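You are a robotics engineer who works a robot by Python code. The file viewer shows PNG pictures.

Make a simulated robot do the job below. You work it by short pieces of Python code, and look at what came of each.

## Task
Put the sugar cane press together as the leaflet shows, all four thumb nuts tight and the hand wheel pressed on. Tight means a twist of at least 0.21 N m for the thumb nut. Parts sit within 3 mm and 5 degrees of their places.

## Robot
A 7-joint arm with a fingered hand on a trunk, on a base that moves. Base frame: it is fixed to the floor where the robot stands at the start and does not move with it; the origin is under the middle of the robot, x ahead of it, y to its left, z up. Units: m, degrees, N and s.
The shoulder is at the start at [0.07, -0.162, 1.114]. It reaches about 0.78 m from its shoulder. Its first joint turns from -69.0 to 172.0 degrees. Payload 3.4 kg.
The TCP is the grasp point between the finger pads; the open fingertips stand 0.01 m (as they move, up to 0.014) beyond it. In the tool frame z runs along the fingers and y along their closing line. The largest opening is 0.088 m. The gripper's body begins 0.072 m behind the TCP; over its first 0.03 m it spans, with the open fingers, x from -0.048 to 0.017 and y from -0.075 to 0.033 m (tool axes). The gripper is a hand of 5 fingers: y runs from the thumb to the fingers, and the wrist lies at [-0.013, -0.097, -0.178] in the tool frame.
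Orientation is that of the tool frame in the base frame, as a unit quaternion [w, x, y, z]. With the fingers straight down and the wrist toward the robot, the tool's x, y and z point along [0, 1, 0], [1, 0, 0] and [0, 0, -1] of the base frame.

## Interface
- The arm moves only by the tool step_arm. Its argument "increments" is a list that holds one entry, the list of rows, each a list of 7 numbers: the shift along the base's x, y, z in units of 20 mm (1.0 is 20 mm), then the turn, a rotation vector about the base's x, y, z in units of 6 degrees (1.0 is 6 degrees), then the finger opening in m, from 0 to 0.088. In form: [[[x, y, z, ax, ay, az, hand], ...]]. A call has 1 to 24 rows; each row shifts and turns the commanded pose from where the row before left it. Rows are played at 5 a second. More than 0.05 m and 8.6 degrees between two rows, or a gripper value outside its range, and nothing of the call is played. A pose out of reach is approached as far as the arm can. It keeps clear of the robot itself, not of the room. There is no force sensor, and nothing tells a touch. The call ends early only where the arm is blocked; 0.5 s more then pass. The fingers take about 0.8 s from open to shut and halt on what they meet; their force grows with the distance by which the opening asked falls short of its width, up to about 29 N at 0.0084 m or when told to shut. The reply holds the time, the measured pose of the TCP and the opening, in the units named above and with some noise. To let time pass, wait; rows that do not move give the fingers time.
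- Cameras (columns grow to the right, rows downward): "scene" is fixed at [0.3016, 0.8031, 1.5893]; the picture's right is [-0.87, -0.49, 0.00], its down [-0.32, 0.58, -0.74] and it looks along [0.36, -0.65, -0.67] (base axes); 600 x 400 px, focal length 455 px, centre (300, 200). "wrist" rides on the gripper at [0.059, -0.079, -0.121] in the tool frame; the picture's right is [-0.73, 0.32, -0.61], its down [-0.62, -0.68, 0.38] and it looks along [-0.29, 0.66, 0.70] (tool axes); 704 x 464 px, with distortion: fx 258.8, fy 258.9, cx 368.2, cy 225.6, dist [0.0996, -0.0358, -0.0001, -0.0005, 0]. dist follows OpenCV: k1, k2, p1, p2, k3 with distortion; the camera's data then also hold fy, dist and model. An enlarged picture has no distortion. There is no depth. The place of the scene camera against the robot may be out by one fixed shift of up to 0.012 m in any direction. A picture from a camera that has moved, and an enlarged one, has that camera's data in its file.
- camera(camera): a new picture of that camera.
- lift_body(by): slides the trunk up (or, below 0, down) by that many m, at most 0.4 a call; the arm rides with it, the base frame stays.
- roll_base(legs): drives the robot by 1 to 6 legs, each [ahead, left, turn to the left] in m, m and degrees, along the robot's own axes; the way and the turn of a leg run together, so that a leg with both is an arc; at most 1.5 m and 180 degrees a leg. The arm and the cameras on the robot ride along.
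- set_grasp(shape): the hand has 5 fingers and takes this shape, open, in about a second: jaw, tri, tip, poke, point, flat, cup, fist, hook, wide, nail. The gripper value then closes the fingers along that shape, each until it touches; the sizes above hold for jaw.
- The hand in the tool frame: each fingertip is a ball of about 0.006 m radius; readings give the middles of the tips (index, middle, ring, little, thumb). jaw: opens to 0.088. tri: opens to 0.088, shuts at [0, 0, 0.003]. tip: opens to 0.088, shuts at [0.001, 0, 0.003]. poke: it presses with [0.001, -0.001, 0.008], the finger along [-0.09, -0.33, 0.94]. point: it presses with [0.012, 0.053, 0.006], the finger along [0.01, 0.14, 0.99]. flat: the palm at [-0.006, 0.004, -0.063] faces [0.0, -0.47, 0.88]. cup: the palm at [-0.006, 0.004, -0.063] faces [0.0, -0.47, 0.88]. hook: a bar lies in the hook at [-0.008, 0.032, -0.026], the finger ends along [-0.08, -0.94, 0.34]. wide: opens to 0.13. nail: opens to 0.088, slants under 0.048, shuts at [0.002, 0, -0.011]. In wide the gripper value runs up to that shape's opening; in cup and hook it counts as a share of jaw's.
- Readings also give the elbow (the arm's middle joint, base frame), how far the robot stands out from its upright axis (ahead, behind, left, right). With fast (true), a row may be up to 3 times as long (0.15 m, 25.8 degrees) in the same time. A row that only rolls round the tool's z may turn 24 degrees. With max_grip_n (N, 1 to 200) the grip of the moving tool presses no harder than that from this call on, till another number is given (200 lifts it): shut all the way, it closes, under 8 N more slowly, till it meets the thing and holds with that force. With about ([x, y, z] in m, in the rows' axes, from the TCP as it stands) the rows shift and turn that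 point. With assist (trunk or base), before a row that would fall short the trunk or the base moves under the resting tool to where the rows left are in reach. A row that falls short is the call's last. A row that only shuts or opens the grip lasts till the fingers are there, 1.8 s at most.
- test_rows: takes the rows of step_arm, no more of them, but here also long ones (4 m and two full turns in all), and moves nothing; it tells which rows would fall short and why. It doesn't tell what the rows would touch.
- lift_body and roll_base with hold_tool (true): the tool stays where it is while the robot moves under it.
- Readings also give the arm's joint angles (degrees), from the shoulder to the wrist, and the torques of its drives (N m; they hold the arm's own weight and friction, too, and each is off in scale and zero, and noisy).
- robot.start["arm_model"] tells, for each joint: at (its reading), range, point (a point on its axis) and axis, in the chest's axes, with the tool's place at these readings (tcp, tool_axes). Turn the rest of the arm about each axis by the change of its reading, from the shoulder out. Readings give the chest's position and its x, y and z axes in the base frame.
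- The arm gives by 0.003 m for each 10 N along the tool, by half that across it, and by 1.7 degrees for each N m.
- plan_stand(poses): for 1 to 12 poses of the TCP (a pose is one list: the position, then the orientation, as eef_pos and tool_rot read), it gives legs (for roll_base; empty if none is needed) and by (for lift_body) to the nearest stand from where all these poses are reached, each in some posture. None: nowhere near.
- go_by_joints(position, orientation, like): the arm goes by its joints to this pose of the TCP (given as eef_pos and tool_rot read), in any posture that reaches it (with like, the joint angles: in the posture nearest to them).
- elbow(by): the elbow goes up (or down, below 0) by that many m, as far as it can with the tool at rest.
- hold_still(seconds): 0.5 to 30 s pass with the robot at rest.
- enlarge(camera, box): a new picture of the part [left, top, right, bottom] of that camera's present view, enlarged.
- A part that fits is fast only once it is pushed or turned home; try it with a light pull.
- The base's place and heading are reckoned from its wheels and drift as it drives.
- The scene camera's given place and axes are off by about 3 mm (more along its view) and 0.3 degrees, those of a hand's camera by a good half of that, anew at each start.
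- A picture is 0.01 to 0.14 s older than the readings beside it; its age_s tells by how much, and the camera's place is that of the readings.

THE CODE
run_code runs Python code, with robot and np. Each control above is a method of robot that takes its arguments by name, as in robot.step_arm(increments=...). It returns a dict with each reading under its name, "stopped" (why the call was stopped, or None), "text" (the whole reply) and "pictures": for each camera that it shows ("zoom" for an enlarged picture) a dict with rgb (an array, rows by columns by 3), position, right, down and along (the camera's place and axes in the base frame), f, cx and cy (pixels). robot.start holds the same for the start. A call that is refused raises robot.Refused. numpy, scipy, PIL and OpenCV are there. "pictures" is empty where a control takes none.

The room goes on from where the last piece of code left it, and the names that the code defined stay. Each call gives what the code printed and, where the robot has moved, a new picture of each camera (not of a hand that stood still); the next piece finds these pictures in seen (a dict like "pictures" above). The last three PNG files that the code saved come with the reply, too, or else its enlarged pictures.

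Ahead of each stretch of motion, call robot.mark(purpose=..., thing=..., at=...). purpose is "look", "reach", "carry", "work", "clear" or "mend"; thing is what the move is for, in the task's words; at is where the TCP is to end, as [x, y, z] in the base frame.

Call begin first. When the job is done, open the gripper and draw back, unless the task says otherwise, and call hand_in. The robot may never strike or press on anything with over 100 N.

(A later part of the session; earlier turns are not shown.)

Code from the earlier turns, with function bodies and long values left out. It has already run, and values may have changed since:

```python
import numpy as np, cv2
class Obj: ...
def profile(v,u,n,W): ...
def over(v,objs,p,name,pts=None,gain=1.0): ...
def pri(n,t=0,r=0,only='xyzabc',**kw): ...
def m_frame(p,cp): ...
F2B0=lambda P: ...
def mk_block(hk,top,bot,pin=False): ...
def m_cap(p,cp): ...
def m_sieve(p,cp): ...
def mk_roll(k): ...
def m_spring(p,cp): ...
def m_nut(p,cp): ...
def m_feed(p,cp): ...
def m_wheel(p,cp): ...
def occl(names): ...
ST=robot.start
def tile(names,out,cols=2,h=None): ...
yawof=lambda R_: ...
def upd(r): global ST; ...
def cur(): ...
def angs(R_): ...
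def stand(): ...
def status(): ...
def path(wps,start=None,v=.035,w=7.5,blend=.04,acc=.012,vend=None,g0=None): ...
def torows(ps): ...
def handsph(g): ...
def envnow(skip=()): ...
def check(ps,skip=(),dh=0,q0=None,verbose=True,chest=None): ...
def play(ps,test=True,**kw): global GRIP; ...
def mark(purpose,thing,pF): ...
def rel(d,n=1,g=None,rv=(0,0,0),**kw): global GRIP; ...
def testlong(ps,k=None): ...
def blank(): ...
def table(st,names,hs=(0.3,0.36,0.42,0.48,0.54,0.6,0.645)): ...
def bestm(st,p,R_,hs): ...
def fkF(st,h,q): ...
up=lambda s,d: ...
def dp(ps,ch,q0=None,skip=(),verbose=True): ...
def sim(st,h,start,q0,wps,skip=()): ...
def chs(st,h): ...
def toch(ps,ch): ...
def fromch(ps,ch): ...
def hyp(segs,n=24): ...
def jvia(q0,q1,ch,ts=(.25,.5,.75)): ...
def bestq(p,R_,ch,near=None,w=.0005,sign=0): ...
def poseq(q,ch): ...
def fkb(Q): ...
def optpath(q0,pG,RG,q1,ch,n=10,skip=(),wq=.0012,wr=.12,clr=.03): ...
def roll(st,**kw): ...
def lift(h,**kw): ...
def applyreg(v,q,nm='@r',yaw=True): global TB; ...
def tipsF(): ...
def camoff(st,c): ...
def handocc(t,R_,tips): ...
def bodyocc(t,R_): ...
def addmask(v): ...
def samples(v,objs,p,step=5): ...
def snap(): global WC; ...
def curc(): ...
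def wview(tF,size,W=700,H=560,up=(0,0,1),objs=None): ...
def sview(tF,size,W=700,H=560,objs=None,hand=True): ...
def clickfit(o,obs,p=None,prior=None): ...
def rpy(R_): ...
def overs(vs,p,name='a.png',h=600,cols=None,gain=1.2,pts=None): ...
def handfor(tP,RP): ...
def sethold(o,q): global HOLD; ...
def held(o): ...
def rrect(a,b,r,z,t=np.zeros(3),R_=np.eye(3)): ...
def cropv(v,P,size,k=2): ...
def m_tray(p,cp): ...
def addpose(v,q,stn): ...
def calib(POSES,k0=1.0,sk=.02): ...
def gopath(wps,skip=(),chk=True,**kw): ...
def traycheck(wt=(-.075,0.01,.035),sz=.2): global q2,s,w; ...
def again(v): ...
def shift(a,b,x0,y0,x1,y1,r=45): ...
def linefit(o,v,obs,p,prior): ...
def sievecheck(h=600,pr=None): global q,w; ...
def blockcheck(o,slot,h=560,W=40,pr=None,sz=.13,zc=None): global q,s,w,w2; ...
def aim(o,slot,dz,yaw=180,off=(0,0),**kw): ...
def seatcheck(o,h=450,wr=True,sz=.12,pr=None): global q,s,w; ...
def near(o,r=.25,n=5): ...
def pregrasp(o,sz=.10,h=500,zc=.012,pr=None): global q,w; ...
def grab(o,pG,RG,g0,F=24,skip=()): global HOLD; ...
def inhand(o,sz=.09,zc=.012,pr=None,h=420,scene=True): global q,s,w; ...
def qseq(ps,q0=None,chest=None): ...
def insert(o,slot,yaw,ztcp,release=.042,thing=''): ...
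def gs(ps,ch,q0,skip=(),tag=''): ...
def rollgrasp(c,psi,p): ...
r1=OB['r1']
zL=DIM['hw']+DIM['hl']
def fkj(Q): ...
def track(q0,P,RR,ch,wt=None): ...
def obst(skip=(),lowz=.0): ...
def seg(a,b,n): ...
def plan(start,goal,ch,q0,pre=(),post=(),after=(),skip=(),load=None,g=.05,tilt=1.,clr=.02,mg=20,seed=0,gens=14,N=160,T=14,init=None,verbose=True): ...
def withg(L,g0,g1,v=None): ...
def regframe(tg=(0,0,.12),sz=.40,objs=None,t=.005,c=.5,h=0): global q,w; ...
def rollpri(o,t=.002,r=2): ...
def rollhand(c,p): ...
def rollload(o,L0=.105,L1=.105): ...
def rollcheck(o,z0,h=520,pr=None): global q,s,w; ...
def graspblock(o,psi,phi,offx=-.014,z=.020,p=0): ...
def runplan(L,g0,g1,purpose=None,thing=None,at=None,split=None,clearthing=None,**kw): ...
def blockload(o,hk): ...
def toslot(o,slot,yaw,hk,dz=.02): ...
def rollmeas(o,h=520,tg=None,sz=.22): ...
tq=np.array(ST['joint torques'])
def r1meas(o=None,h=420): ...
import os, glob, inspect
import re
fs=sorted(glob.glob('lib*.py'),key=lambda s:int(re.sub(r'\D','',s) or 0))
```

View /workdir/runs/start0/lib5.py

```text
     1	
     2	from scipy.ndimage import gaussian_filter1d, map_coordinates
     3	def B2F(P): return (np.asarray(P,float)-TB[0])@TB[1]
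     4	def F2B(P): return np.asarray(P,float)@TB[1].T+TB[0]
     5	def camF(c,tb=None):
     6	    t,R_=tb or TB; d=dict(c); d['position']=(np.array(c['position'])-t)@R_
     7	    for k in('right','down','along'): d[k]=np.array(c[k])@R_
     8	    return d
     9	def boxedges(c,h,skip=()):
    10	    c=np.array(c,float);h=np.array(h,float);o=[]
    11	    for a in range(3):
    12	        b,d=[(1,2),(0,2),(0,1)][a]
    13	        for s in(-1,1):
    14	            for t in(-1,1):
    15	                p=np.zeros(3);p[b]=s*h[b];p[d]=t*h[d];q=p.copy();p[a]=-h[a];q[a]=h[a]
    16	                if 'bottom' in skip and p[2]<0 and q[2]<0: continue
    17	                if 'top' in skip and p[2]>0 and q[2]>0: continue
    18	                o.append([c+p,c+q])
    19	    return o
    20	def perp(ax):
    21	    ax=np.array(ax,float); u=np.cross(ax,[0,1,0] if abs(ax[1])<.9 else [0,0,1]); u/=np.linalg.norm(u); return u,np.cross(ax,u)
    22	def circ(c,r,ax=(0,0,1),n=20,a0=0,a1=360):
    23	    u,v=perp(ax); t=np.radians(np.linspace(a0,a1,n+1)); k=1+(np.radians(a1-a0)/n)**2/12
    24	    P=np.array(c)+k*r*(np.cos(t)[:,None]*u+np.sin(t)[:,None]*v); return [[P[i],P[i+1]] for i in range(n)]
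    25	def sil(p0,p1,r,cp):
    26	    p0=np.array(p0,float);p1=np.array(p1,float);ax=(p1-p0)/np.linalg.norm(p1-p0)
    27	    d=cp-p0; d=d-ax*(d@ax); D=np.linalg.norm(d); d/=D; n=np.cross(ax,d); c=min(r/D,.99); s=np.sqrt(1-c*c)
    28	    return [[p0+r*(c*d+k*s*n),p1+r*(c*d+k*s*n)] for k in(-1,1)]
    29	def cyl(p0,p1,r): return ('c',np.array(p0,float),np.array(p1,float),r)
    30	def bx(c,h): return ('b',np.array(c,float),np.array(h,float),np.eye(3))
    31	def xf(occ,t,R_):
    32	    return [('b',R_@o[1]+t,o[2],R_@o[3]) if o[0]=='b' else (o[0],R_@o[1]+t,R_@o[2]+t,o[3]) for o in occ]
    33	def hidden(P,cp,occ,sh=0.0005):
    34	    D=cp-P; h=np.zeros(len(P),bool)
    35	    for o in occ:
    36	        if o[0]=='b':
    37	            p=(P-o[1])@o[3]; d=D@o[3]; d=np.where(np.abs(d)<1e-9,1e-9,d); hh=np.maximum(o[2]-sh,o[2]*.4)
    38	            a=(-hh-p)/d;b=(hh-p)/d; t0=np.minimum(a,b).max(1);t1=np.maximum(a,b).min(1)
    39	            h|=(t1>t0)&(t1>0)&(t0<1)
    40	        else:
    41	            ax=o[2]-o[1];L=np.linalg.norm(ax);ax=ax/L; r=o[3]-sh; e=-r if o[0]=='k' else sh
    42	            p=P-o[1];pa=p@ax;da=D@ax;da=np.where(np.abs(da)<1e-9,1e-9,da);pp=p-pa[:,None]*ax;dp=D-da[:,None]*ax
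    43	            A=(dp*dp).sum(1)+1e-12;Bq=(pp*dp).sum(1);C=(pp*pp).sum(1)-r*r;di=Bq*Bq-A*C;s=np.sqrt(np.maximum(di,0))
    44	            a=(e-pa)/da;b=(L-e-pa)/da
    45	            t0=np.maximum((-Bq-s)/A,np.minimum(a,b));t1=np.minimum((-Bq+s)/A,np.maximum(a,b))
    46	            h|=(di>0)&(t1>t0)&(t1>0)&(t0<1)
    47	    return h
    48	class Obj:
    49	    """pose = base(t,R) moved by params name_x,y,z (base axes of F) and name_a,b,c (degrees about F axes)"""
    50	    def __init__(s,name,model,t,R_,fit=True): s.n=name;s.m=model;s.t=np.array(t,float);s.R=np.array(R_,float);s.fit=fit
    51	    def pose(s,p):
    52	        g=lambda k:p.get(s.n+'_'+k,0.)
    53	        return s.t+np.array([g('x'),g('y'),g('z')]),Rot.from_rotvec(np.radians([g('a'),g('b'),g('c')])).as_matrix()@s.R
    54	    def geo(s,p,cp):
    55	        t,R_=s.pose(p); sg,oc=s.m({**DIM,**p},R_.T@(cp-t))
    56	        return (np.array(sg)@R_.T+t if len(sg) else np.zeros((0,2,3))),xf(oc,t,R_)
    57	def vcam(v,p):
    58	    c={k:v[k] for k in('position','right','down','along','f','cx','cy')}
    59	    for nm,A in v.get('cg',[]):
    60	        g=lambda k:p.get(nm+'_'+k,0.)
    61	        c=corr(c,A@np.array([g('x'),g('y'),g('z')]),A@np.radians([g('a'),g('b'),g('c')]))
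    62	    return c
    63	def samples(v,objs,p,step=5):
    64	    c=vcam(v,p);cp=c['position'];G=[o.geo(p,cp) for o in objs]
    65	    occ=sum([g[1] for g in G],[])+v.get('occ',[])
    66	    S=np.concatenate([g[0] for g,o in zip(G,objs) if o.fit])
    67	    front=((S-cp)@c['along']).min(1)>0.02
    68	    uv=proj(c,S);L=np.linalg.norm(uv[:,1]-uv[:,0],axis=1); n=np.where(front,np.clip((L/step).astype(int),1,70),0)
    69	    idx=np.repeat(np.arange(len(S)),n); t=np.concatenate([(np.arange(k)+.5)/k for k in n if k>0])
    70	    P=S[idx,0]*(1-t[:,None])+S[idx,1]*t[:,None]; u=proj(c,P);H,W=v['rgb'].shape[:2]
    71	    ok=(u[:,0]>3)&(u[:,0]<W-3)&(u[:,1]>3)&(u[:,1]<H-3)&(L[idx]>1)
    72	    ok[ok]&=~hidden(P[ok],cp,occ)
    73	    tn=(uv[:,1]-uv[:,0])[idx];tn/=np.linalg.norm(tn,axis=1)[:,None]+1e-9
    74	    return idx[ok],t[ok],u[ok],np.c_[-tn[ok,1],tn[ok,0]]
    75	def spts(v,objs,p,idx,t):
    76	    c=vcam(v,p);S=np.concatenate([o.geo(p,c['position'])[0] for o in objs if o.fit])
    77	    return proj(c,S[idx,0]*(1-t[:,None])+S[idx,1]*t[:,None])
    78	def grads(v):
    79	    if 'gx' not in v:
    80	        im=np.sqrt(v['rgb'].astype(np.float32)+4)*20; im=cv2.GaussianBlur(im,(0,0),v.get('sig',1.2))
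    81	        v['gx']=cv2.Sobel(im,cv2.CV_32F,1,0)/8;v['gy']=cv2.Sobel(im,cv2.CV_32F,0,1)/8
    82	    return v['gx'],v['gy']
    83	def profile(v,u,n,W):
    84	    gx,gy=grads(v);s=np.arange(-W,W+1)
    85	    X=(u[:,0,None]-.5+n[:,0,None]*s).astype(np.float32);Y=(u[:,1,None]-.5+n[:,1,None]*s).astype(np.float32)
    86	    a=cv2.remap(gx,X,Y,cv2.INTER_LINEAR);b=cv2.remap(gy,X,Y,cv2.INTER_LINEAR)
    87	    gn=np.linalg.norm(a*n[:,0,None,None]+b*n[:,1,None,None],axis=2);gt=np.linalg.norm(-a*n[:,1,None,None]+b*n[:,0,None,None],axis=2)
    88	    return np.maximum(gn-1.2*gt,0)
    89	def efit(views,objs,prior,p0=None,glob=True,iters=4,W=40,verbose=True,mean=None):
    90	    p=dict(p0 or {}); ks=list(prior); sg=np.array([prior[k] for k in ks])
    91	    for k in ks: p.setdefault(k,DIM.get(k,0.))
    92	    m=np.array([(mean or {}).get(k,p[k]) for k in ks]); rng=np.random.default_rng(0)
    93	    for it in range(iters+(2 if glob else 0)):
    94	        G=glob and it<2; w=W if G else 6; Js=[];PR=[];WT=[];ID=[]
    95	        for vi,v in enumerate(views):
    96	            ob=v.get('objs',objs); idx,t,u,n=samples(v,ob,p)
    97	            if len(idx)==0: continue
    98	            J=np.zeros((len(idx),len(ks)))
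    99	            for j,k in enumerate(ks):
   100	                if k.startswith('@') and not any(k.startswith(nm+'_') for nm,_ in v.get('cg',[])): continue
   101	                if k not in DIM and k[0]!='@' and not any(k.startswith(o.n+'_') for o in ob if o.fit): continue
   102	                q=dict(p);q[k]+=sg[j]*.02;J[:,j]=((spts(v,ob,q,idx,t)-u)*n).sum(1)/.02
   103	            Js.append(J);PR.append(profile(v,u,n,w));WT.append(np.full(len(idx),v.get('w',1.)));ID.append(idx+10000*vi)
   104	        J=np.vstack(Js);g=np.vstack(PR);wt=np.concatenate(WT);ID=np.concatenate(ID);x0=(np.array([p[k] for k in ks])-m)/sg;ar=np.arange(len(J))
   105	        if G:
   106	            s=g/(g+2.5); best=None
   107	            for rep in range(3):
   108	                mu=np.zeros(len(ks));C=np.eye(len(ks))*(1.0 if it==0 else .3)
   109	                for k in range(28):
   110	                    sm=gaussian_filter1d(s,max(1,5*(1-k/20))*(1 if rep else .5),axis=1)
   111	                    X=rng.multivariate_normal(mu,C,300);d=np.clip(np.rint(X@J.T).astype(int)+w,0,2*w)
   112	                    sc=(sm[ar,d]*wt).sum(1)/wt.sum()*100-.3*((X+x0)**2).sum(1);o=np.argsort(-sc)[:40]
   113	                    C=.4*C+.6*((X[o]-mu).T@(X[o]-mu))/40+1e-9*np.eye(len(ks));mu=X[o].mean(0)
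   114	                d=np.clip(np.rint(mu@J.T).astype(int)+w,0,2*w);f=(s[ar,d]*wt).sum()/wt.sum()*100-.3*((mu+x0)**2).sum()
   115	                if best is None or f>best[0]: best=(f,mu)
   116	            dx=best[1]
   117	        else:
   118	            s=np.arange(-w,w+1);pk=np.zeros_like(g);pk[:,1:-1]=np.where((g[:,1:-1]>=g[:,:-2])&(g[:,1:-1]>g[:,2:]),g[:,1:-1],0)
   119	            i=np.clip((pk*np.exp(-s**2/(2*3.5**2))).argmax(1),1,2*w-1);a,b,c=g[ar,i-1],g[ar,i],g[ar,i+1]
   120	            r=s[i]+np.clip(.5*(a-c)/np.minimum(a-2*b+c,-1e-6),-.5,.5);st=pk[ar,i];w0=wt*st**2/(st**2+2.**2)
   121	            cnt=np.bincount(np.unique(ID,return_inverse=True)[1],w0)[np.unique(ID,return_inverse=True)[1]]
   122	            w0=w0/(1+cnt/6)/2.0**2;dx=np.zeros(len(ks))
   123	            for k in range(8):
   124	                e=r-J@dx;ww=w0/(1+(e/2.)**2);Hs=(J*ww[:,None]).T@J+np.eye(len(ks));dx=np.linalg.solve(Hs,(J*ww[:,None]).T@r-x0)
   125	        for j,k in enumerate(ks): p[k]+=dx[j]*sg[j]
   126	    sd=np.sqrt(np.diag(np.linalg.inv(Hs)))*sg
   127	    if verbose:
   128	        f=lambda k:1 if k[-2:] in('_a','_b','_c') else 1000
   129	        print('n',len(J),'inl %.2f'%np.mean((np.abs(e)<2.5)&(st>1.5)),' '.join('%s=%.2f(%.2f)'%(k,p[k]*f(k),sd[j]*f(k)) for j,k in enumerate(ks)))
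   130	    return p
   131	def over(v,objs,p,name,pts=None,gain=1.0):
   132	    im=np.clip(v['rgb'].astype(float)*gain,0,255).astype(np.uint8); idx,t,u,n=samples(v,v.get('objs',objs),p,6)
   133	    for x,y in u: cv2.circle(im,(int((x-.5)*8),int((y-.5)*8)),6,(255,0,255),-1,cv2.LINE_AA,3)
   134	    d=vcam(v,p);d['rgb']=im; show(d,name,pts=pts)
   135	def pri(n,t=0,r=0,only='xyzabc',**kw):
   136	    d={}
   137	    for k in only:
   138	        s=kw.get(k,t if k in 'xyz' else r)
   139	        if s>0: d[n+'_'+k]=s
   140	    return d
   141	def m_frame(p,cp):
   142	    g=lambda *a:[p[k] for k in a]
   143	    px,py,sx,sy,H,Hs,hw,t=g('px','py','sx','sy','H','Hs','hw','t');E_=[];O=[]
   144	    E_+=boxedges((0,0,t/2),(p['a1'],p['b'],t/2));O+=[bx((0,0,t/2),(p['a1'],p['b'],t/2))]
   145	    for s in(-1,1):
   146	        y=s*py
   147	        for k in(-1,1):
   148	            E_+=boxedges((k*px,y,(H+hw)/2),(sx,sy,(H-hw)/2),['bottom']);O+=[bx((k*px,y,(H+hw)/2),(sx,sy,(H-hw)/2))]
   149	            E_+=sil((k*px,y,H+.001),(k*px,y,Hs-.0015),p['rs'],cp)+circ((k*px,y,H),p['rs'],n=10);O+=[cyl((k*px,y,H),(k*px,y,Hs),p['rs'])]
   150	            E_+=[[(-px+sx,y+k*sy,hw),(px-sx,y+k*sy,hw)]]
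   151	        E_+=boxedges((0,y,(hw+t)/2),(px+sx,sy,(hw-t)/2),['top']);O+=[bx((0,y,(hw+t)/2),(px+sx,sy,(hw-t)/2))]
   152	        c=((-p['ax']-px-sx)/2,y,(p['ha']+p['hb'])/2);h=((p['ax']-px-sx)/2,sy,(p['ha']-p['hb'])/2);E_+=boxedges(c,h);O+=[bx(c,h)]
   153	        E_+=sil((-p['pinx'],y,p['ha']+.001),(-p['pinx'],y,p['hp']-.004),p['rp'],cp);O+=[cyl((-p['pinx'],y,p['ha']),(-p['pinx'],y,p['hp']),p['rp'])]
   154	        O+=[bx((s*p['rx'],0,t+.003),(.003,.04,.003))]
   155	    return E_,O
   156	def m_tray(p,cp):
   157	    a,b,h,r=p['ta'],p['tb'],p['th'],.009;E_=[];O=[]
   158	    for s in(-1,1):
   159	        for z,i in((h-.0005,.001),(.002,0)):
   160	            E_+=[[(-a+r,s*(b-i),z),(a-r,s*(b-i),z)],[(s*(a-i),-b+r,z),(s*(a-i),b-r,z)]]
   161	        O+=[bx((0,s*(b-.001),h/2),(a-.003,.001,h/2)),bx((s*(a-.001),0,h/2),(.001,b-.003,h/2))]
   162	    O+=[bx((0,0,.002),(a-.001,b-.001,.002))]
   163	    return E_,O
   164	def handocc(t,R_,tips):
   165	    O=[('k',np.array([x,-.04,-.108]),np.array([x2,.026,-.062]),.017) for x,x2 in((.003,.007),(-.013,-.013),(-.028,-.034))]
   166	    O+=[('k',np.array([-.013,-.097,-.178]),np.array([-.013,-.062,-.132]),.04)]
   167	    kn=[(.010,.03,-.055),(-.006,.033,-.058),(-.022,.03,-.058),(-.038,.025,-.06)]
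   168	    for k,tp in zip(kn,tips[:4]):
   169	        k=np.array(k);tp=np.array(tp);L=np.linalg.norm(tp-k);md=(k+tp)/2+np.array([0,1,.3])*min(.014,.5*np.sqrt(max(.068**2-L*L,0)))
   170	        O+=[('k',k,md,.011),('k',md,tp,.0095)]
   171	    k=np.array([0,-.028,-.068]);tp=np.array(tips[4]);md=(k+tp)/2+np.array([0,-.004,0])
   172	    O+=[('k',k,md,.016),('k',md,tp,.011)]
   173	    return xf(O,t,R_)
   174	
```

View /workdir/runs/start0/lib7.py

```text
     1	
     2	from scipy.spatial.transform import Slerp
     3	LOG=[]
     4	def upd(r):
     5	    global ST
     6	    if 'eef_pos' in r: ST=r
     7	    return r
     8	def cur(): return B2F(ST['eef_pos']),TB[1].T@q2R(ST['tool_rot'])
     9	def angs(R_):
    10	    e=Rot.from_matrix(R00.T@R_).as_euler('ZXY',degrees=True); return np.array([-e[0],-e[1],e[2]]).round(2)
    11	def stand():
    12	    c=B2F(ST['chest position']); A=TB[1].T@np.array(ST['chest axes']).T; return c,A
    13	def status():
    14	    p,R_=cur(); c,A=stand()
    15	    print('t',ST['time_s'],'tcp',p,'ang',angs(R_),'open',ST['gripper_width'],'q',ST['joint angles'],'elbow',B2F(ST['elbow']).round(3),'chest',c.round(3),round(yawof(A),1),'stopped',ST.get('stopped'))
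    16	def path(wps,start=None,v=.035,w=7.5,blend=.04,acc=.012,vend=None,g0=None):
    17	    """wps: (pos,R,opening[,speed]); returns a list of poses, one a row"""
    18	    p,R_=start or cur(); P=[np.array(p)];Rs=[R_];G=[GRIP if g0 is None else g0];Vs=[]
    19	    for a in wps: P.append(np.array(a[0],float));Rs.append(Rs[-1] if a[1] is None else a[1]);G.append(G[-1] if a[2] is None else a[2]);Vs.append(a[3] if len(a)>3 else v)
    20	    RR=Rot.from_matrix(np.array(Rs));n=len(wps);sl=Slerp(np.arange(n+1),RR)
    21	    Ls=[max(np.linalg.norm(P[i+1]-P[i]),np.degrees((RR[i+1]*RR[i].inv()).magnitude())*v/w*.6,1e-5) for i in range(n)]
    22	    S=np.r_[0,np.cumsum(Ls)];s=np.linspace(0,S[-1],1200);u=np.interp(s,S,np.arange(n+1));P=np.array(P)
    23	    X=np.array([np.interp(u,np.arange(n+1),P[:,k]) for k in range(3)]).T;Rq=sl(u);Q=Rq.as_quat()
    24	    for i in range(1,n):
    25	        b=min(blend,.5*Ls[i-1],.5*Ls[i]);m=np.abs(s-S[i])<b
    26	        if m.sum()<3: continue
    27	        t=(s[m]-S[i]+b)/(2*b);j=np.where(m)[0];a_,c_=X[j[0]].copy(),X[j[-1]].copy()
    28	        X[m]=((1-t)**2)[:,None]*a_+(2*t*(1-t))[:,None]*P[i]+(t*t)[:,None]*c_
    29	        ra=(Rq[int(j[0])]*RR[i].inv()).as_rotvec();rc=(Rq[int(j[-1])]*RR[i].inv()).as_rotvec()
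    30	        Q[m]=(Rot.from_rotvec(((1-t)**2)[:,None]*ra+(t*t)[:,None]*rc)*RR[i]).as_quat()
    31	    Rq=Rot.from_quat(Q);dl=np.linalg.norm(np.diff(X,axis=0),axis=1);da=np.degrees((Rq[1:]*Rq[:-1].inv()).magnitude());ds=s[1]
    32	    vv=np.array(Vs)[np.clip(u[:-1].astype(int),0,n-1)];vm=ds/np.maximum(np.maximum(dl/vv,da/w),1e-9)
    33	    vm=np.minimum(vm,.08);vm[0]=min(vm[0],acc*.7);vm[-1]=min(vm[-1],vend or acc*.5)
    34	    for i in range(1,len(vm)): vm[i]=min(vm[i],np.sqrt(vm[i-1]**2+2*acc*ds))
    35	    for i in range(len(vm)-2,-1,-1): vm[i]=min(vm[i],np.sqrt(vm[i+1]**2+2*acc*ds))
    36	    tt=np.r_[0,np.cumsum(ds/vm)];N=max(1,int(np.ceil(tt[-1])));ii=np.clip(np.rint(np.interp(np.linspace(0,tt[-1],N+1),tt,np.arange(len(s)))).astype(int),0,len(s)-1)
    37	    g=np.interp(u,np.arange(n+1),G)
    38	    return [(X[i],Rq[int(i)].as_matrix(),float(g[i])) for i in ii]
    39	def torows(ps):
    40	    rows=[]
    41	    for a,b in zip(ps[:-1],ps[1:]):
    42	        rows.append([*map(float,TB[1]@(b[0]-a[0])/.02),*map(float,TB[1]@np.degrees(Rot.from_matrix(b[1]@a[1].T).as_rotvec())/6),round(float(np.clip(b[2],0,GMAX)),4)])
    43	    return rows
    44	def handsph(g):
    45	    S=[(-.0126,-.097,-.178,.046),(-.0126,-.075,-.149,.04),(-.0126,-.058,-.126,.038),(.062,-.085,-.128,.021)]
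    46	    for t in np.linspace(0,1,5):
    47	        for x,x2 in((.003,.007),(-.013,-.013),(-.028,-.035)): S.append((x+(x2-x)*t,-.04+.062*t,-.108+.042*t,.013))
    48	    y=g/2+.006
    49	    for k,tp in zip([(.010,.028,-.055),(-.006,.03,-.058),(-.022,.03,-.058),(-.038,.025,-.06),(0,-.028,-.068)],[(.005,y,.002),(-.009,y,.003),(-.023,y,0),(-.036,y,-.013),(0,-y,.002)]):
    50	        k=np.array(k);tp=np.array(tp)
    51	        for t in np.linspace(0,1,7): S.append((*(k+(tp-k)*t+np.array([0,np.sign(tp[1])*4*t*(1-t)*(.009 if tp[1]>0 else .003)*(1-g/.1),0])),.009-.003*t))
    52	    return np.array(S)
    53	def envnow(skip=()):
    54	    e=dict(ENV); e['table']=box((.167,0,-.02),(.335,.57,.02))
    55	    for k,o in OB.items():
    56	        if k in skip: continue
    57	        for i,c in enumerate(xf(o.m(DIM,np.array([0,0,1.]))[1],o.t,o.R)):
    58	            if c[0]=='b': e[k+str(i)]=(c[1],c[2],c[3])
    59	            else:
    60	                ax=c[2]-c[1];L=np.linalg.norm(ax);u,v=perp(ax/L);e[k+str(i)]=((c[1]+c[2])/2,np.array([c[3]*.93,c[3]*.93,L/2]),np.c_[u,v,ax/L])
    61	    return e
    62	def check(ps,skip=(),dh=0,q0=None,verbose=True,chest=None):
    63	    c,A=chest or stand();c=c+[0,0,dh];q=np.array(ST['joint angles'] if q0 is None else q0,float);e=envnow(skip);worst={};mg=99;bad=[]
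    64	    for i,(p,R_,g) in enumerate(ps):
    65	        s=aik(A.T@(p-c),A.T@R_,np.arange(0,360,3.));ok=False
    66	        if s is not None:
    67	            Q,el,w=s;m=margin(Q);k=m>-1
    68	            if k.any():
    69	                j=np.argmin(np.where(k,((Q-q)**2).sum(1)+60*np.maximum(12-m,0),1e12));jump=np.abs(Q[j]-q).max();q=Q[j];mg=min(mg,m[j]);ok=jump<45 or i==0
    70	        if not ok: bad.append(i)
    71	        H=handsph(g);X=H[:,:3]@R_.T+p;r=H[:,3];tag=np.where(np.arange(len(H))<4,'wrist',np.where(np.arange(len(H))<19,'palm','fing'))
    72	        if ok:
    73	            t=np.linspace(0,1,7)[:,None];X=np.vstack([X,(el[j]*(1-t)+w*t)@A.T+c,(SH*(1-t)+el[j]*t)@A.T+c]);r=np.r_[r,[.042]*7,[.055]*7];tag=np.r_[tag,['arm']*14]
    74	        for n,b in e.items():
    75	            if np.linalg.norm(b[0]-p)>.7 and n not in('table','wallback'): continue
    76	            d=sdist(X,[b])-r;j2=d.argmin()
    77	            if d[j2]<worst.get(tag[j2],(9,))[0]: worst[tag[j2]]=(round(float(d[j2]),4),n,i)
    78	    if verbose: print('rows',len(ps)-1,'margin %.0f'%mg,'bad',bad,{str(k):v for k,v in worst.items()},'q',q.round(0))
    79	    return q
    80	def play(ps,test=True,**kw):
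    81	    global GRIP
    82	    rows=torows(ps)
    83	    n=(len(rows)+23)//24;k=(len(rows)+n-1)//n
    84	    for i in range(0,len(rows),k):
    85	        ch=rows[i:i+k]
    86	        if test and 'assist' not in kw:
    87	            t=robot.test_rows(increments=[ch])['text']
    88	            if not t.startswith('every row'): print('TEST:',t); return False
    89	        r=upd(robot.step_arm(increments=[ch],**kw));GRIP=ch[-1][6];LOG.append((r['time_s'],cur(),r['joint torques']))
    90	        if r['stopped']: print('STOPPED',r['stopped'],r['text'][:400]); return False
    91	    return True
    92	def mark(purpose,thing,pF): robot.mark(purpose=purpose,thing=thing,at=[round(float(a),4) for a in F2B(pF)])
    93	def rel(d,n=1,g=None,rv=(0,0,0),**kw):
    94	    global GRIP
    95	    g=GRIP if g is None else g
    96	    row=[*map(float,TB[1]@np.array(d,float)/.02/n),*map(float,TB[1]@np.array(rv,float)/6/n),g]
    97	    r=upd(robot.step_arm(increments=[[row]*n],**kw));GRIP=g;LOG.append((r['time_s'],cur(),r['joint torques']))
    98	    if r['stopped']: print('STOPPED',r['stopped'])
    99	    return r
   100	def testlong(ps,k=None):
   101	    k=k or (len(ps)-1+23)//24; q=ps[::k]+([ps[-1]] if (len(ps)-1)%k else [])
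   102	    print(robot.test_rows(increments=[torows(q)])['text'].split('fingertips')[0])
   103	def blank(): Image.new('RGB',(8,8)).save('z.png')
   104	
```

View /workdir/runs/start0/lib6.py

```text
     1	
     2	def mk_block(hk,top,bot,pin=False):
     3	    def m(p,cp):
     4	        bl,bw,cl,cw,h,r=p['bl'],p['bw'],p['cl'],p['cw'],p[hk],p['br'];E_=[]
     5	        for sx in(-1,1):
     6	            for sy in(-1,1):
     7	                pl=[(r,bw),(bl,bw),(bl,cw),(cl,cw),(cl,0)]
     8	                for z,sd in((0,bot),(h,top)):
     9	                    for i in range(4):
    10	                        a,b=pl[i],pl[i+1]
    11	                        if i==0 and not sd: a=(0,bw)
    12	                        E_.append([(sx*a[0],sy*a[1],z),(sx*b[0],sy*b[1],z)])
    13	                    if sd: E_.append([(sx*r,0,z),(sx*r,sy*bw,z)])
    14	                for a in pl[1:3]: E_.append([(sx*a[0],sy*a[1],0),(sx*a[0],sy*a[1],h)])
    15	        for sy in(-1,1):
    16	            for z,sd,k in((0,bot,1),(h,top,-1)):
    17	                if sd:
    18	                    t=np.linspace(0,np.pi,7);P=np.c_[r*np.cos(t),np.full(7,sy*bw),z+k*r*np.sin(t)];E_+=[[P[i],P[i+1]] for i in range(6)]
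    19	        O=[bx((0,0,h/2),(cl,bw,h/2))]+[bx((0,s*(bw+cw)/2,h/2),(bl,(bw-cw)/2,h/2)) for s in(-1,1)]
    20	        if pin: E_+=sil((0,0,h+.001),(0,0,h+.011),p['rpin'],cp);O+=[cyl((0,0,h),(0,0,h+.014),p['rpin'])]
    21	        return E_,O
    22	    return m
    23	m_low=mk_block('hl',1,0);m_mid=mk_block('hm',1,1);m_top=mk_block('ht',0,1,True)
    24	def m_cap(p,cp):
    25	    h=p['ch'];E_=boxedges((0,0,h/2),(p['ca'],p['cb'],h/2))
    26	    for s in(-1,1):E_+=circ((s*p['cx_'],0,h),p['cr'],n=12)
    27	    return E_,[bx((0,0,h/2),(p['ca'],p['cb'],h/2))]
    28	def m_sieve(p,cp):
    29	    h=p['sh'];c=(0,0,h-.001);hh=(p['sa'],p['sb'],.001);k=(0,0,h+p['kh']/2);kk=(p['ka'],p['kb'],p['kh']/2)
    30	    return boxedges(c,hh,['bottom'])+boxedges(k,kk),[bx(c,hh),bx(k,kk)]
    31	def mk_roll(k):
    32	    def m(p,cp):
    33	        R_,L,r=p['rR'],p['rL'],p['rr'];ax=(0,1,0);a,b=p['rE'],-p[k]
    34	        E_=sil((0,-L+.003,0),(0,L-.003,0),R_,cp)+sil((0,L,0),(0,a-.001,0),r,cp)+sil((0,-L,0),(0,b+.001,0),r,cp)
    35	        for s in(-1,1):E_+=circ((0,s*(L-.002),0),R_,ax,24)+circ((0,s*L,0),r,ax,12)
    36	        E_+=circ((0,a,0),r-.0008,ax,12)+circ((0,b,0),r-.0008,ax,12)
    37	        return E_,[cyl((0,-L+.001,0),(0,L-.001,0),R_),cyl((0,a,0),(0,b,0),r)]
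    38	    return m
    39	m_r1=mk_roll('rE');m_r2=mk_roll('rE2')
    40	def m_spring(p,cp):
    41	    r,h=p['gr'],p['gh']
    42	    return sil((0,0,0),(0,0,h),r,cp)+circ((0,0,0),r,n=16)+circ((0,0,h),r,n=16)+circ((0,0,h),p['gi'],n=12),[cyl((0,0,0),(0,0,h),r)]
    43	def m_nut(p,cp):
    44	    r,h,z0=p['nr'],p['nh'],p['n0'];t=np.radians(np.arange(11)*36);P=np.c_[r*np.cos(t),r*np.sin(t)];E_=[]
    45	    for i in range(10):
    46	        E_+=[[(*P[i],z),(*P[i+1],z)] for z in(z0,h)]+[[(*P[i],z0),(*P[i],h)]]
    47	    return E_+circ((0,0,h),p['ni'],n=12),[cyl((0,0,z0),(0,0,h),r*.97)]
    48	def m_feed(p,cp):
    49	    t=p['ft'];c=(0,0,t/2);h=(p['fa'],p['fb'],t/2);E_=boxedges(c,h);O=[bx(c,h)]
    50	    for s in(-1,1):
    51	        c=(0,s*p['fy_'],(p['fh']+t)/2);h=(p['fa'],.0015,(p['fh']-t)/2);E_+=boxedges(c,h);O+=[bx(c,h)]
    52	        E_+=circ((p['fhx'],s*p['fhy'],t),p['fr'],n=12)
    53	    return E_,O
    54	def m_wheel(p,cp):
    55	    Ro,Ri,z0,z1,hr,hh=[p[k] for k in('wo','wi','wz0','wz1','wr','wh')]
    56	    E_=sum([circ((0,0,z),r,n=40) for z in(z0,z1) for r in(Ro,Ri)],[])+circ((0,0,hh),hr,n=16)+circ((0,0,0),hr,n=16)+sil((0,0,0),(0,0,hh),hr,cp)
    57	    O=[cyl((0,0,0),(0,0,hh),hr)];zm=(z0+z1)/2
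    58	    for i in range(30): O+=[('b',Rz(i*12)@np.array([(Ro+Ri)/2,0,zm]),np.array([(Ro-Ri)/2-.0003,.0085,(z1-z0)/2]),Rz(i*12))]
    59	    for i in range(5):
    60	        A=Rz(i*72);s=p['ws'];O+=[('b',A@np.array([(hr+Ri)/2,0,zm]),np.array([(Ri-hr)/2,s,p['wt']]),A)]
    61	        E_+=[[A@np.array([hr+.002,a*s,zm+b*p['wt']]),A@np.array([Ri-.002,a*s,zm+b*p['wt']])] for a in(-1,1) for b in(-1,1)]
    62	    return E_,O
    63	
```

View /workdir/runs/start0/lib11.py

```text
     1	
     2	HANDPOLY=np.array([(422,178),(445,164),(520,184),(560,192),(720,195),(720,480),(555,480),(530,388),(476,348),(458,297),(455,228),(425,212)],np.float32)
     3	def handocc(t,R_,tips):
     4	    O=[]
     5	    kn=[(.012,.026,-.058),(-.005,.029,-.061),(-.022,.027,-.061),(-.038,.021,-.063)]
     6	    for k,tp in zip(kn,tips[:4]):
     7	        k=np.array(k);tp=np.array(tp);L=np.linalg.norm(tp-k);md=(k+tp)/2+np.array([0,1,.3])*min(.012,.5*np.sqrt(max(.068**2-L*L,0)))
     8	        O+=[('k',k,md,.009),('k',md,tp,.0075)]
     9	    k=np.array([-.003,-.036,-.066]);tp=np.array(tips[4]);md=k*.5+tp*.5+np.array([0,-.004,0])
    10	    O+=[('k',k,md,.012),('k',md,tp,.0078)]
    11	    return xf(O,t,R_)
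    12	def bodyocc(t,R_):
    13	    O=[('k',np.array([x,-.04,-.108]),np.array([x2,.022,-.066]),.014) for x,x2 in((.003,.007),(-.013,-.013),(-.028,-.034))]
    14	    return xf(O+[('k',np.array([-.013,-.097,-.178]),np.array([-.013,-.07,-.142]),.04),('k',np.array([.062,-.085,-.128]),np.array([.063,-.086,-.129]),.018)],t,R_)
    15	def addmask(v):
    16	    H,W=v['rgb'].shape[:2];bad=(v['rgb'].sum(2)==0)
    17	    if v['cam']=='wrist':
    18	        U,V_=np.meshgrid(np.arange(0,W,4)+2.,np.arange(0,H,4)+2.)
    19	        d=((U-v['cx'])/v['f'])[...,None]*v['right']+((V_-v['cy'])/v['f'])[...,None]*v['down']+v['along']
    20	        Rc=v['Rcam']@v.get('TB',TB0)[1];c=dict(W0,position=np.zeros(3),right=Rc[0],down=Rc[1],along=Rc[2]);uv=proj(c,d)
    21	        m=np.zeros((500,740),np.uint8);cv2.fillPoly(m,[HANDPOLY.astype(np.int32)],1)
    22	        mm=m[np.clip(uv[...,1].astype(int),0,499),np.clip(uv[...,0].astype(int),0,739)]
    23	        bad|=cv2.resize(mm,None,fx=4,fy=4,interpolation=cv2.INTER_NEAREST)[:H,:W]>0
    24	    v['mask']=cv2.dilate(cv2.morphologyEx(bad.astype(np.uint8),cv2.MORPH_OPEN,np.ones((5,5))),np.ones((11,11)))>0
    25	_samples0=globals().get('_samples0',samples)
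    26	def samples(v,objs,p,step=5):
    27	    idx,t,u,n=_samples0(v,objs,p,step)
    28	    if 'mask' not in v: addmask(v)
    29	    k=~v['mask'][u[:,1].astype(int),u[:,0].astype(int)]
    30	    return idx[k],t[k],u[k],n[k]
    31	def snap():
    32	    global WC
    33	    WC=robot.camera(camera='wrist')['pictures']['wrist'];OFFS.append(camoff(ST,WC));return WC
    34	def curc():
    35	    """tool pose in F from the camera's pose"""
    36	    R_=camR(WC).T@RCAM.T;return B2F(WC['position']-R_@PCAM),TB[1].T@R_
    37	def wview(tF,size,W=700,H=560,up=(0,0,1),objs=None):
    38	    v=camF(vview('wrist',F2B(tF),size,W,H,up=up,base=WC));t,RT=curc()
    39	    v.update(cg=[('@w',RT),('@r',np.eye(3))],tcp=t,RT=RT,occ=handocc(t,RT,ST['fingertips']),TB=TB,objs=objs,tips=ST['fingertips']);return v
    40	def sview(tF,size,W=700,H=560,objs=None,hand=True):
    41	    v=camF(vview('scene',F2B0(tF),size,W,H,base=SC),TB0);t,RT=cur()
    42	    v.update(cg=[('@s',np.eye(3))],objs=objs,occ=(handocc(t,RT,ST['fingertips'])+bodyocc(t,RT)) if hand else []);return v
    43	def clickfit(o,obs,p=None,prior=None):
    44	    p=dict(p or CAL);prior=prior or pri(o.n,.02,20);ks=list(prior)
    45	    def res(x):
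    46	        q={**p,**dict(zip(ks,x))};t,R_=o.pose(q)
    47	        return np.concatenate([(proj(vcam(v,q),t+R_@np.array(L))-uv)/2 for v,L,uv in obs]+[x/np.array([prior[k] for k in ks])])
    48	    s=least_squares(res,np.zeros(len(ks)),x_scale=[prior[k] for k in ks]);print('click rms px %.1f'%(2*np.sqrt(np.mean(s.fun[:2*len(obs)]**2))))
    49	    return {**p,**dict(zip(ks,s.x))}
    50	def rpy(R_): return Rot.from_matrix(R_).as_euler('xyz',degrees=True).round(2)
    51	def overs(vs,p,name='a.png',h=600,cols=None,gain=1.2,pts=None):
    52	    ns=[]
    53	    for i,v in enumerate(vs): over(v,None,p,'t%d.png'%i,gain=gain,pts=pts);ns.append('t%d.png'%i)
    54	    tile(ns,name,cols=cols or len(vs),h=h)
    55	def m_tray(p,cp):
    56	    a,b,h,r=p['ta'],p['tb'],p['th'],.011;E_=[];O=[]
    57	    for s in(-1,1):
    58	        for z,i in((h-.0007,.001),(.002,p['tt'])):
    59	            E_+=[[(-a+r,s*(b-i),z),(a-r,s*(b-i),z)],[(s*(a-i),-b+r,z),(s*(a-i),b-r,z)]]
    60	        O+=[bx((0,s*(b-.002),h/2),(a-.004,.0005,h/2-.001)),bx((s*(a-.002),0,h/2),(.0005,b-.004,h/2-.001))]
    61	    O+=[bx((0,0,.003),(a-.003,b-.003,.002))]
    62	    return E_,O
    63	
```

```python
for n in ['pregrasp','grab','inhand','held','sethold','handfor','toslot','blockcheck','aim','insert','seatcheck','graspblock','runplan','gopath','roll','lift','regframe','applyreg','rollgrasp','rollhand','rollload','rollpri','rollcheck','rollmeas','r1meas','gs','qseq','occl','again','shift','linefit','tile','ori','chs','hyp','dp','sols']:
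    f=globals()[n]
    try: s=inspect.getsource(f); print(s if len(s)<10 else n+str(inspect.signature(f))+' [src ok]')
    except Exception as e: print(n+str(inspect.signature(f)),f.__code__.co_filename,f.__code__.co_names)
print(os.listdir('.')[:200]); print(os.listdir('..'))
blank()
```

```text
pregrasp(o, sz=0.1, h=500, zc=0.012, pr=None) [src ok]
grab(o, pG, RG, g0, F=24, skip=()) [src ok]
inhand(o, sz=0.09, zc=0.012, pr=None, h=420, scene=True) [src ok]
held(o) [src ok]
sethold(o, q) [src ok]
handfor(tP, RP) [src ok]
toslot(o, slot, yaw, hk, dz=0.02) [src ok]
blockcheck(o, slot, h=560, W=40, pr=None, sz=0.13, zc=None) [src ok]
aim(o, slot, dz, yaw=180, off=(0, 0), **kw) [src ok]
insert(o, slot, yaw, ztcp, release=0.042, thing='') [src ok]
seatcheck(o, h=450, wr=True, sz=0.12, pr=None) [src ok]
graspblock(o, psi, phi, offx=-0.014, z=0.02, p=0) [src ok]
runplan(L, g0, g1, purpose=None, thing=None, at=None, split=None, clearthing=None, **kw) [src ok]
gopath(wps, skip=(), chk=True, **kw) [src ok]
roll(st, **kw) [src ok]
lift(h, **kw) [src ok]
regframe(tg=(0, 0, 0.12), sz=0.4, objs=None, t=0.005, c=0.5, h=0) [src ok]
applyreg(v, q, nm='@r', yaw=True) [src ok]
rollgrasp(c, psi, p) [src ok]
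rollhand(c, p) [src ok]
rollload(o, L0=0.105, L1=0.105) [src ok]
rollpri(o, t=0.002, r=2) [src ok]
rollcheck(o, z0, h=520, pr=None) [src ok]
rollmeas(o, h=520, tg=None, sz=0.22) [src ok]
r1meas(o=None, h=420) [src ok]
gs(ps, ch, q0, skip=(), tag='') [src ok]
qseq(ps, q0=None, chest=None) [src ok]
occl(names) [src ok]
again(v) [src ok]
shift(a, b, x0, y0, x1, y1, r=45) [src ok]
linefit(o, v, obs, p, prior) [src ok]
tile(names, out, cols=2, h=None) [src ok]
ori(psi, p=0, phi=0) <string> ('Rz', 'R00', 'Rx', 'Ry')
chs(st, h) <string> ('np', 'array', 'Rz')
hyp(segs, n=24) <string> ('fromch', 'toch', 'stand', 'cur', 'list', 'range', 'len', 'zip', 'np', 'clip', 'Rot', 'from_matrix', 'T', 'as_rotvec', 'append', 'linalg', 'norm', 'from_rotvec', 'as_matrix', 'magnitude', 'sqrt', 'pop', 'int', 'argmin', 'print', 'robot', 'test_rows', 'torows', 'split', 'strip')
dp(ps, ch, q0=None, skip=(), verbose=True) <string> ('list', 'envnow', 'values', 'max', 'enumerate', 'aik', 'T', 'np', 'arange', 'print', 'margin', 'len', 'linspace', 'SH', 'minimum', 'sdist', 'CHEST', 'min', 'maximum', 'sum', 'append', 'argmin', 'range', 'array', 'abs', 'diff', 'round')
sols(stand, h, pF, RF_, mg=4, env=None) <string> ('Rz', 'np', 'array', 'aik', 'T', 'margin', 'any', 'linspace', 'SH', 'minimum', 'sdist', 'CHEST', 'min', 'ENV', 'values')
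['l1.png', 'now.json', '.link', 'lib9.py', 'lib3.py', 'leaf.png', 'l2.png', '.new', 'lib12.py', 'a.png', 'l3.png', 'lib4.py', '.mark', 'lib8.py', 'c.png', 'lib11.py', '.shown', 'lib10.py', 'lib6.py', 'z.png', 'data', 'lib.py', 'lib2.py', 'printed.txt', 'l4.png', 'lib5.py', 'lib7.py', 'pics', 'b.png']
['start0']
at 219 s; pictures: z.png
```

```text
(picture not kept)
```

```python
blank()
```

```text
at 219 s; pictures: z.png
```

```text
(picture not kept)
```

```python
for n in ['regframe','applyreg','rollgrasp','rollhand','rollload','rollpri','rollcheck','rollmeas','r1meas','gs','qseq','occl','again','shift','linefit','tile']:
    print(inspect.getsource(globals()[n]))
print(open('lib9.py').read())
blank()
```

```text
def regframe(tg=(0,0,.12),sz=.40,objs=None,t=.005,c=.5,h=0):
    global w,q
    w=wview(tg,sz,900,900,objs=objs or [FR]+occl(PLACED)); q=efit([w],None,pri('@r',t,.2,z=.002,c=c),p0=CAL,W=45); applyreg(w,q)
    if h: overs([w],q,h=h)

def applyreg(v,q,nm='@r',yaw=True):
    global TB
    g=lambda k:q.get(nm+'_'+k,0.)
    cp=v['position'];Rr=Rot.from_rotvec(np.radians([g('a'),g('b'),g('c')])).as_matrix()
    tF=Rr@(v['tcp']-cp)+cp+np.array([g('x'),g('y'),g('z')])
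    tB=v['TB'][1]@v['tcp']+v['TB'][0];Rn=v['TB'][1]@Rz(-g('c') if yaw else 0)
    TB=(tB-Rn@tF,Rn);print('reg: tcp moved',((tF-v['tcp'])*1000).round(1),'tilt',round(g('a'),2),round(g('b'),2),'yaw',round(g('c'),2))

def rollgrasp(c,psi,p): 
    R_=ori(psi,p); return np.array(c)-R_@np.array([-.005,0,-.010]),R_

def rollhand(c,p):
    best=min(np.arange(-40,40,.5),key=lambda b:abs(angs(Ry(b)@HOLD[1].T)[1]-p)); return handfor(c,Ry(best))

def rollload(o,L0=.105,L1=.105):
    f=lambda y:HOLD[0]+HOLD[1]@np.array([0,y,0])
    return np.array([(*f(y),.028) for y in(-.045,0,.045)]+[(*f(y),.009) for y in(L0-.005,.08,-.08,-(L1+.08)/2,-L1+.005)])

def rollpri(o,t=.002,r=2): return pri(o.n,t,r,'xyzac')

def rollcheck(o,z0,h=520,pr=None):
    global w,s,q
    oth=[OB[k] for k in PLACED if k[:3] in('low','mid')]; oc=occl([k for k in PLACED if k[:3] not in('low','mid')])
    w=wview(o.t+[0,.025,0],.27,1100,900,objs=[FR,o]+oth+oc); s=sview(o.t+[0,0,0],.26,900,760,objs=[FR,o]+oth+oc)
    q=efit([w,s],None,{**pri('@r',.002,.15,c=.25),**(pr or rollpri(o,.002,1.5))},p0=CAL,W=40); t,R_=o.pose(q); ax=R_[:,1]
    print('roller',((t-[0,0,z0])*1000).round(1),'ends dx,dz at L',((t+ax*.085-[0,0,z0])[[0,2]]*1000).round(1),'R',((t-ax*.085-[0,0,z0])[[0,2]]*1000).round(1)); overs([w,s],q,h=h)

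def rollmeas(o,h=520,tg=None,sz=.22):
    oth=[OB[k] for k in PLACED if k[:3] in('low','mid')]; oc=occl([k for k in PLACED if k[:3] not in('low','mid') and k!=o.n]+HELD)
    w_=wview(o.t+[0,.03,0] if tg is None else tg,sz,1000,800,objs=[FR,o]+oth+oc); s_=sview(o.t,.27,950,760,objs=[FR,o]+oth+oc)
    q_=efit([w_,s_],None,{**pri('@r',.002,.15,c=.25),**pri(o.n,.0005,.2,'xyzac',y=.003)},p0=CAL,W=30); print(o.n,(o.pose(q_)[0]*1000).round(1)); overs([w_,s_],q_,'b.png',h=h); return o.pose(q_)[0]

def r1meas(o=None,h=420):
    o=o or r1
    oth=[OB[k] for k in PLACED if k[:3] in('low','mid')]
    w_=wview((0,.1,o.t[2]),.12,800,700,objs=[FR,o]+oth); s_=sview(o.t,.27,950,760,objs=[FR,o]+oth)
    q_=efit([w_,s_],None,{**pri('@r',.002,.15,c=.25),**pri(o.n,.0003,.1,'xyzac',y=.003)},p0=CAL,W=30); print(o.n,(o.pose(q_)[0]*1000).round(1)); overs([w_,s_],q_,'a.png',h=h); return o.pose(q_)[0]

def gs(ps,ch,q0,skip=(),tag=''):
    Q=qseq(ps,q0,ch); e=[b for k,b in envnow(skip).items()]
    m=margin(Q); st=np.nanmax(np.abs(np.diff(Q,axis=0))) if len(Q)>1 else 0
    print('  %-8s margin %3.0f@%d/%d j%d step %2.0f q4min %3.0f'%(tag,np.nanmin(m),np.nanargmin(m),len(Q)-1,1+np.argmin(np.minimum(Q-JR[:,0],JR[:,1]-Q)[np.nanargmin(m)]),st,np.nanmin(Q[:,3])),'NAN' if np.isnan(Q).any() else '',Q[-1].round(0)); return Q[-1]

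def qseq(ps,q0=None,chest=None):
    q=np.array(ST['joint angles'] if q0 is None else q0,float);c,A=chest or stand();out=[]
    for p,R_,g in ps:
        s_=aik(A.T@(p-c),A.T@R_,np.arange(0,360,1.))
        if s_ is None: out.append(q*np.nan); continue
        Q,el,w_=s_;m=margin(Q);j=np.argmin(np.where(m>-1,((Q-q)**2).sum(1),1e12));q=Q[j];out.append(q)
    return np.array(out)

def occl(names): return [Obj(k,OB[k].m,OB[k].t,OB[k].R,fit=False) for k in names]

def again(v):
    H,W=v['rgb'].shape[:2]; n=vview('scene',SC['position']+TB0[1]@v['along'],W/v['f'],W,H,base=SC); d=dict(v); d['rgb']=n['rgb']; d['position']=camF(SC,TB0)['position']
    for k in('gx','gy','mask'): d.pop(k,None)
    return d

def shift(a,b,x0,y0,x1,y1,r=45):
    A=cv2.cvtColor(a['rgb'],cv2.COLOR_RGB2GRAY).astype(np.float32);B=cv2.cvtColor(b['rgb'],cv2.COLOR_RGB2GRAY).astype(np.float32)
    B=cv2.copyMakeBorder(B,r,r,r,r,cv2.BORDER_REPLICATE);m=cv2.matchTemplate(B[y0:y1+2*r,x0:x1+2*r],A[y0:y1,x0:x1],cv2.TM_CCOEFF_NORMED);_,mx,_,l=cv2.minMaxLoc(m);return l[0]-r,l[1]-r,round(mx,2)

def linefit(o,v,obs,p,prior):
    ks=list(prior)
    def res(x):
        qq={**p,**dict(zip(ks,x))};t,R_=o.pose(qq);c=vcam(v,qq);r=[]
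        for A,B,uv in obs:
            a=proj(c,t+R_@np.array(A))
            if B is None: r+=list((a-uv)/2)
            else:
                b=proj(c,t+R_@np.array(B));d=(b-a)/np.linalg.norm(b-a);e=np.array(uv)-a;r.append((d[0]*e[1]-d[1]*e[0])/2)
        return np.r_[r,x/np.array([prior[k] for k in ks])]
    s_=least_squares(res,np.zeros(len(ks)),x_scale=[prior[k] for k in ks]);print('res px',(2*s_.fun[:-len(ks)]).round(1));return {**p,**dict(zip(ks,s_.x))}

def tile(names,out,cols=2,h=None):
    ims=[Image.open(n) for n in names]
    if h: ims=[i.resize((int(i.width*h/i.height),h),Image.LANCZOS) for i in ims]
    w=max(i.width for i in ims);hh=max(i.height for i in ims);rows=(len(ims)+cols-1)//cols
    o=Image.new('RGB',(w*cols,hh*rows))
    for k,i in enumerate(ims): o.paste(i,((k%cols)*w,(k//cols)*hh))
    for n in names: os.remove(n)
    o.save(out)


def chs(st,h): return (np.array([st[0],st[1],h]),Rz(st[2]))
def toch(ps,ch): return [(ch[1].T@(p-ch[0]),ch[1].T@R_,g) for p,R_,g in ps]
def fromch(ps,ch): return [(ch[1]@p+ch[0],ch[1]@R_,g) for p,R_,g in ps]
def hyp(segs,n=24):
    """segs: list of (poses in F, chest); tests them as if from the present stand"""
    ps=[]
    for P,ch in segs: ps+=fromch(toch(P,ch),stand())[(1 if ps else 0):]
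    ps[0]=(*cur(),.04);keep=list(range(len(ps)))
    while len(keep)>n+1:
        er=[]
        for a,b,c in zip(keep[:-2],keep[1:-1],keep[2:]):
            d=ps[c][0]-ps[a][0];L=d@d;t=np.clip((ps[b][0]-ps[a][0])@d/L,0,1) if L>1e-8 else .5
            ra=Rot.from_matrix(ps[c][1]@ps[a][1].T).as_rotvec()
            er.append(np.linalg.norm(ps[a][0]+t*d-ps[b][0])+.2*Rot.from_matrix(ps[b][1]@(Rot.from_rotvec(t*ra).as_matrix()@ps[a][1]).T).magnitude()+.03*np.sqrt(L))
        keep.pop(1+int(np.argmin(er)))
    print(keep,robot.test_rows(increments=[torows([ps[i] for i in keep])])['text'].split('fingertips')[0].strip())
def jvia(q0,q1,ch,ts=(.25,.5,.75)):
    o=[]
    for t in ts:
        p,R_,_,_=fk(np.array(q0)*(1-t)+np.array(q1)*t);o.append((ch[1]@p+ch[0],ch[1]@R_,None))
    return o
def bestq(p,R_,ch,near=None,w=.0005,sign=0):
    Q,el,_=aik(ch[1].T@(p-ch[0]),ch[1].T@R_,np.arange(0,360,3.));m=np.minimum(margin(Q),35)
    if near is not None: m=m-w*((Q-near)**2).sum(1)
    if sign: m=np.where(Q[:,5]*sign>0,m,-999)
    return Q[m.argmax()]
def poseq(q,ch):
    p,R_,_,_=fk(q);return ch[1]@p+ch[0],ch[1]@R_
at 219 s; pictures: z.png
```

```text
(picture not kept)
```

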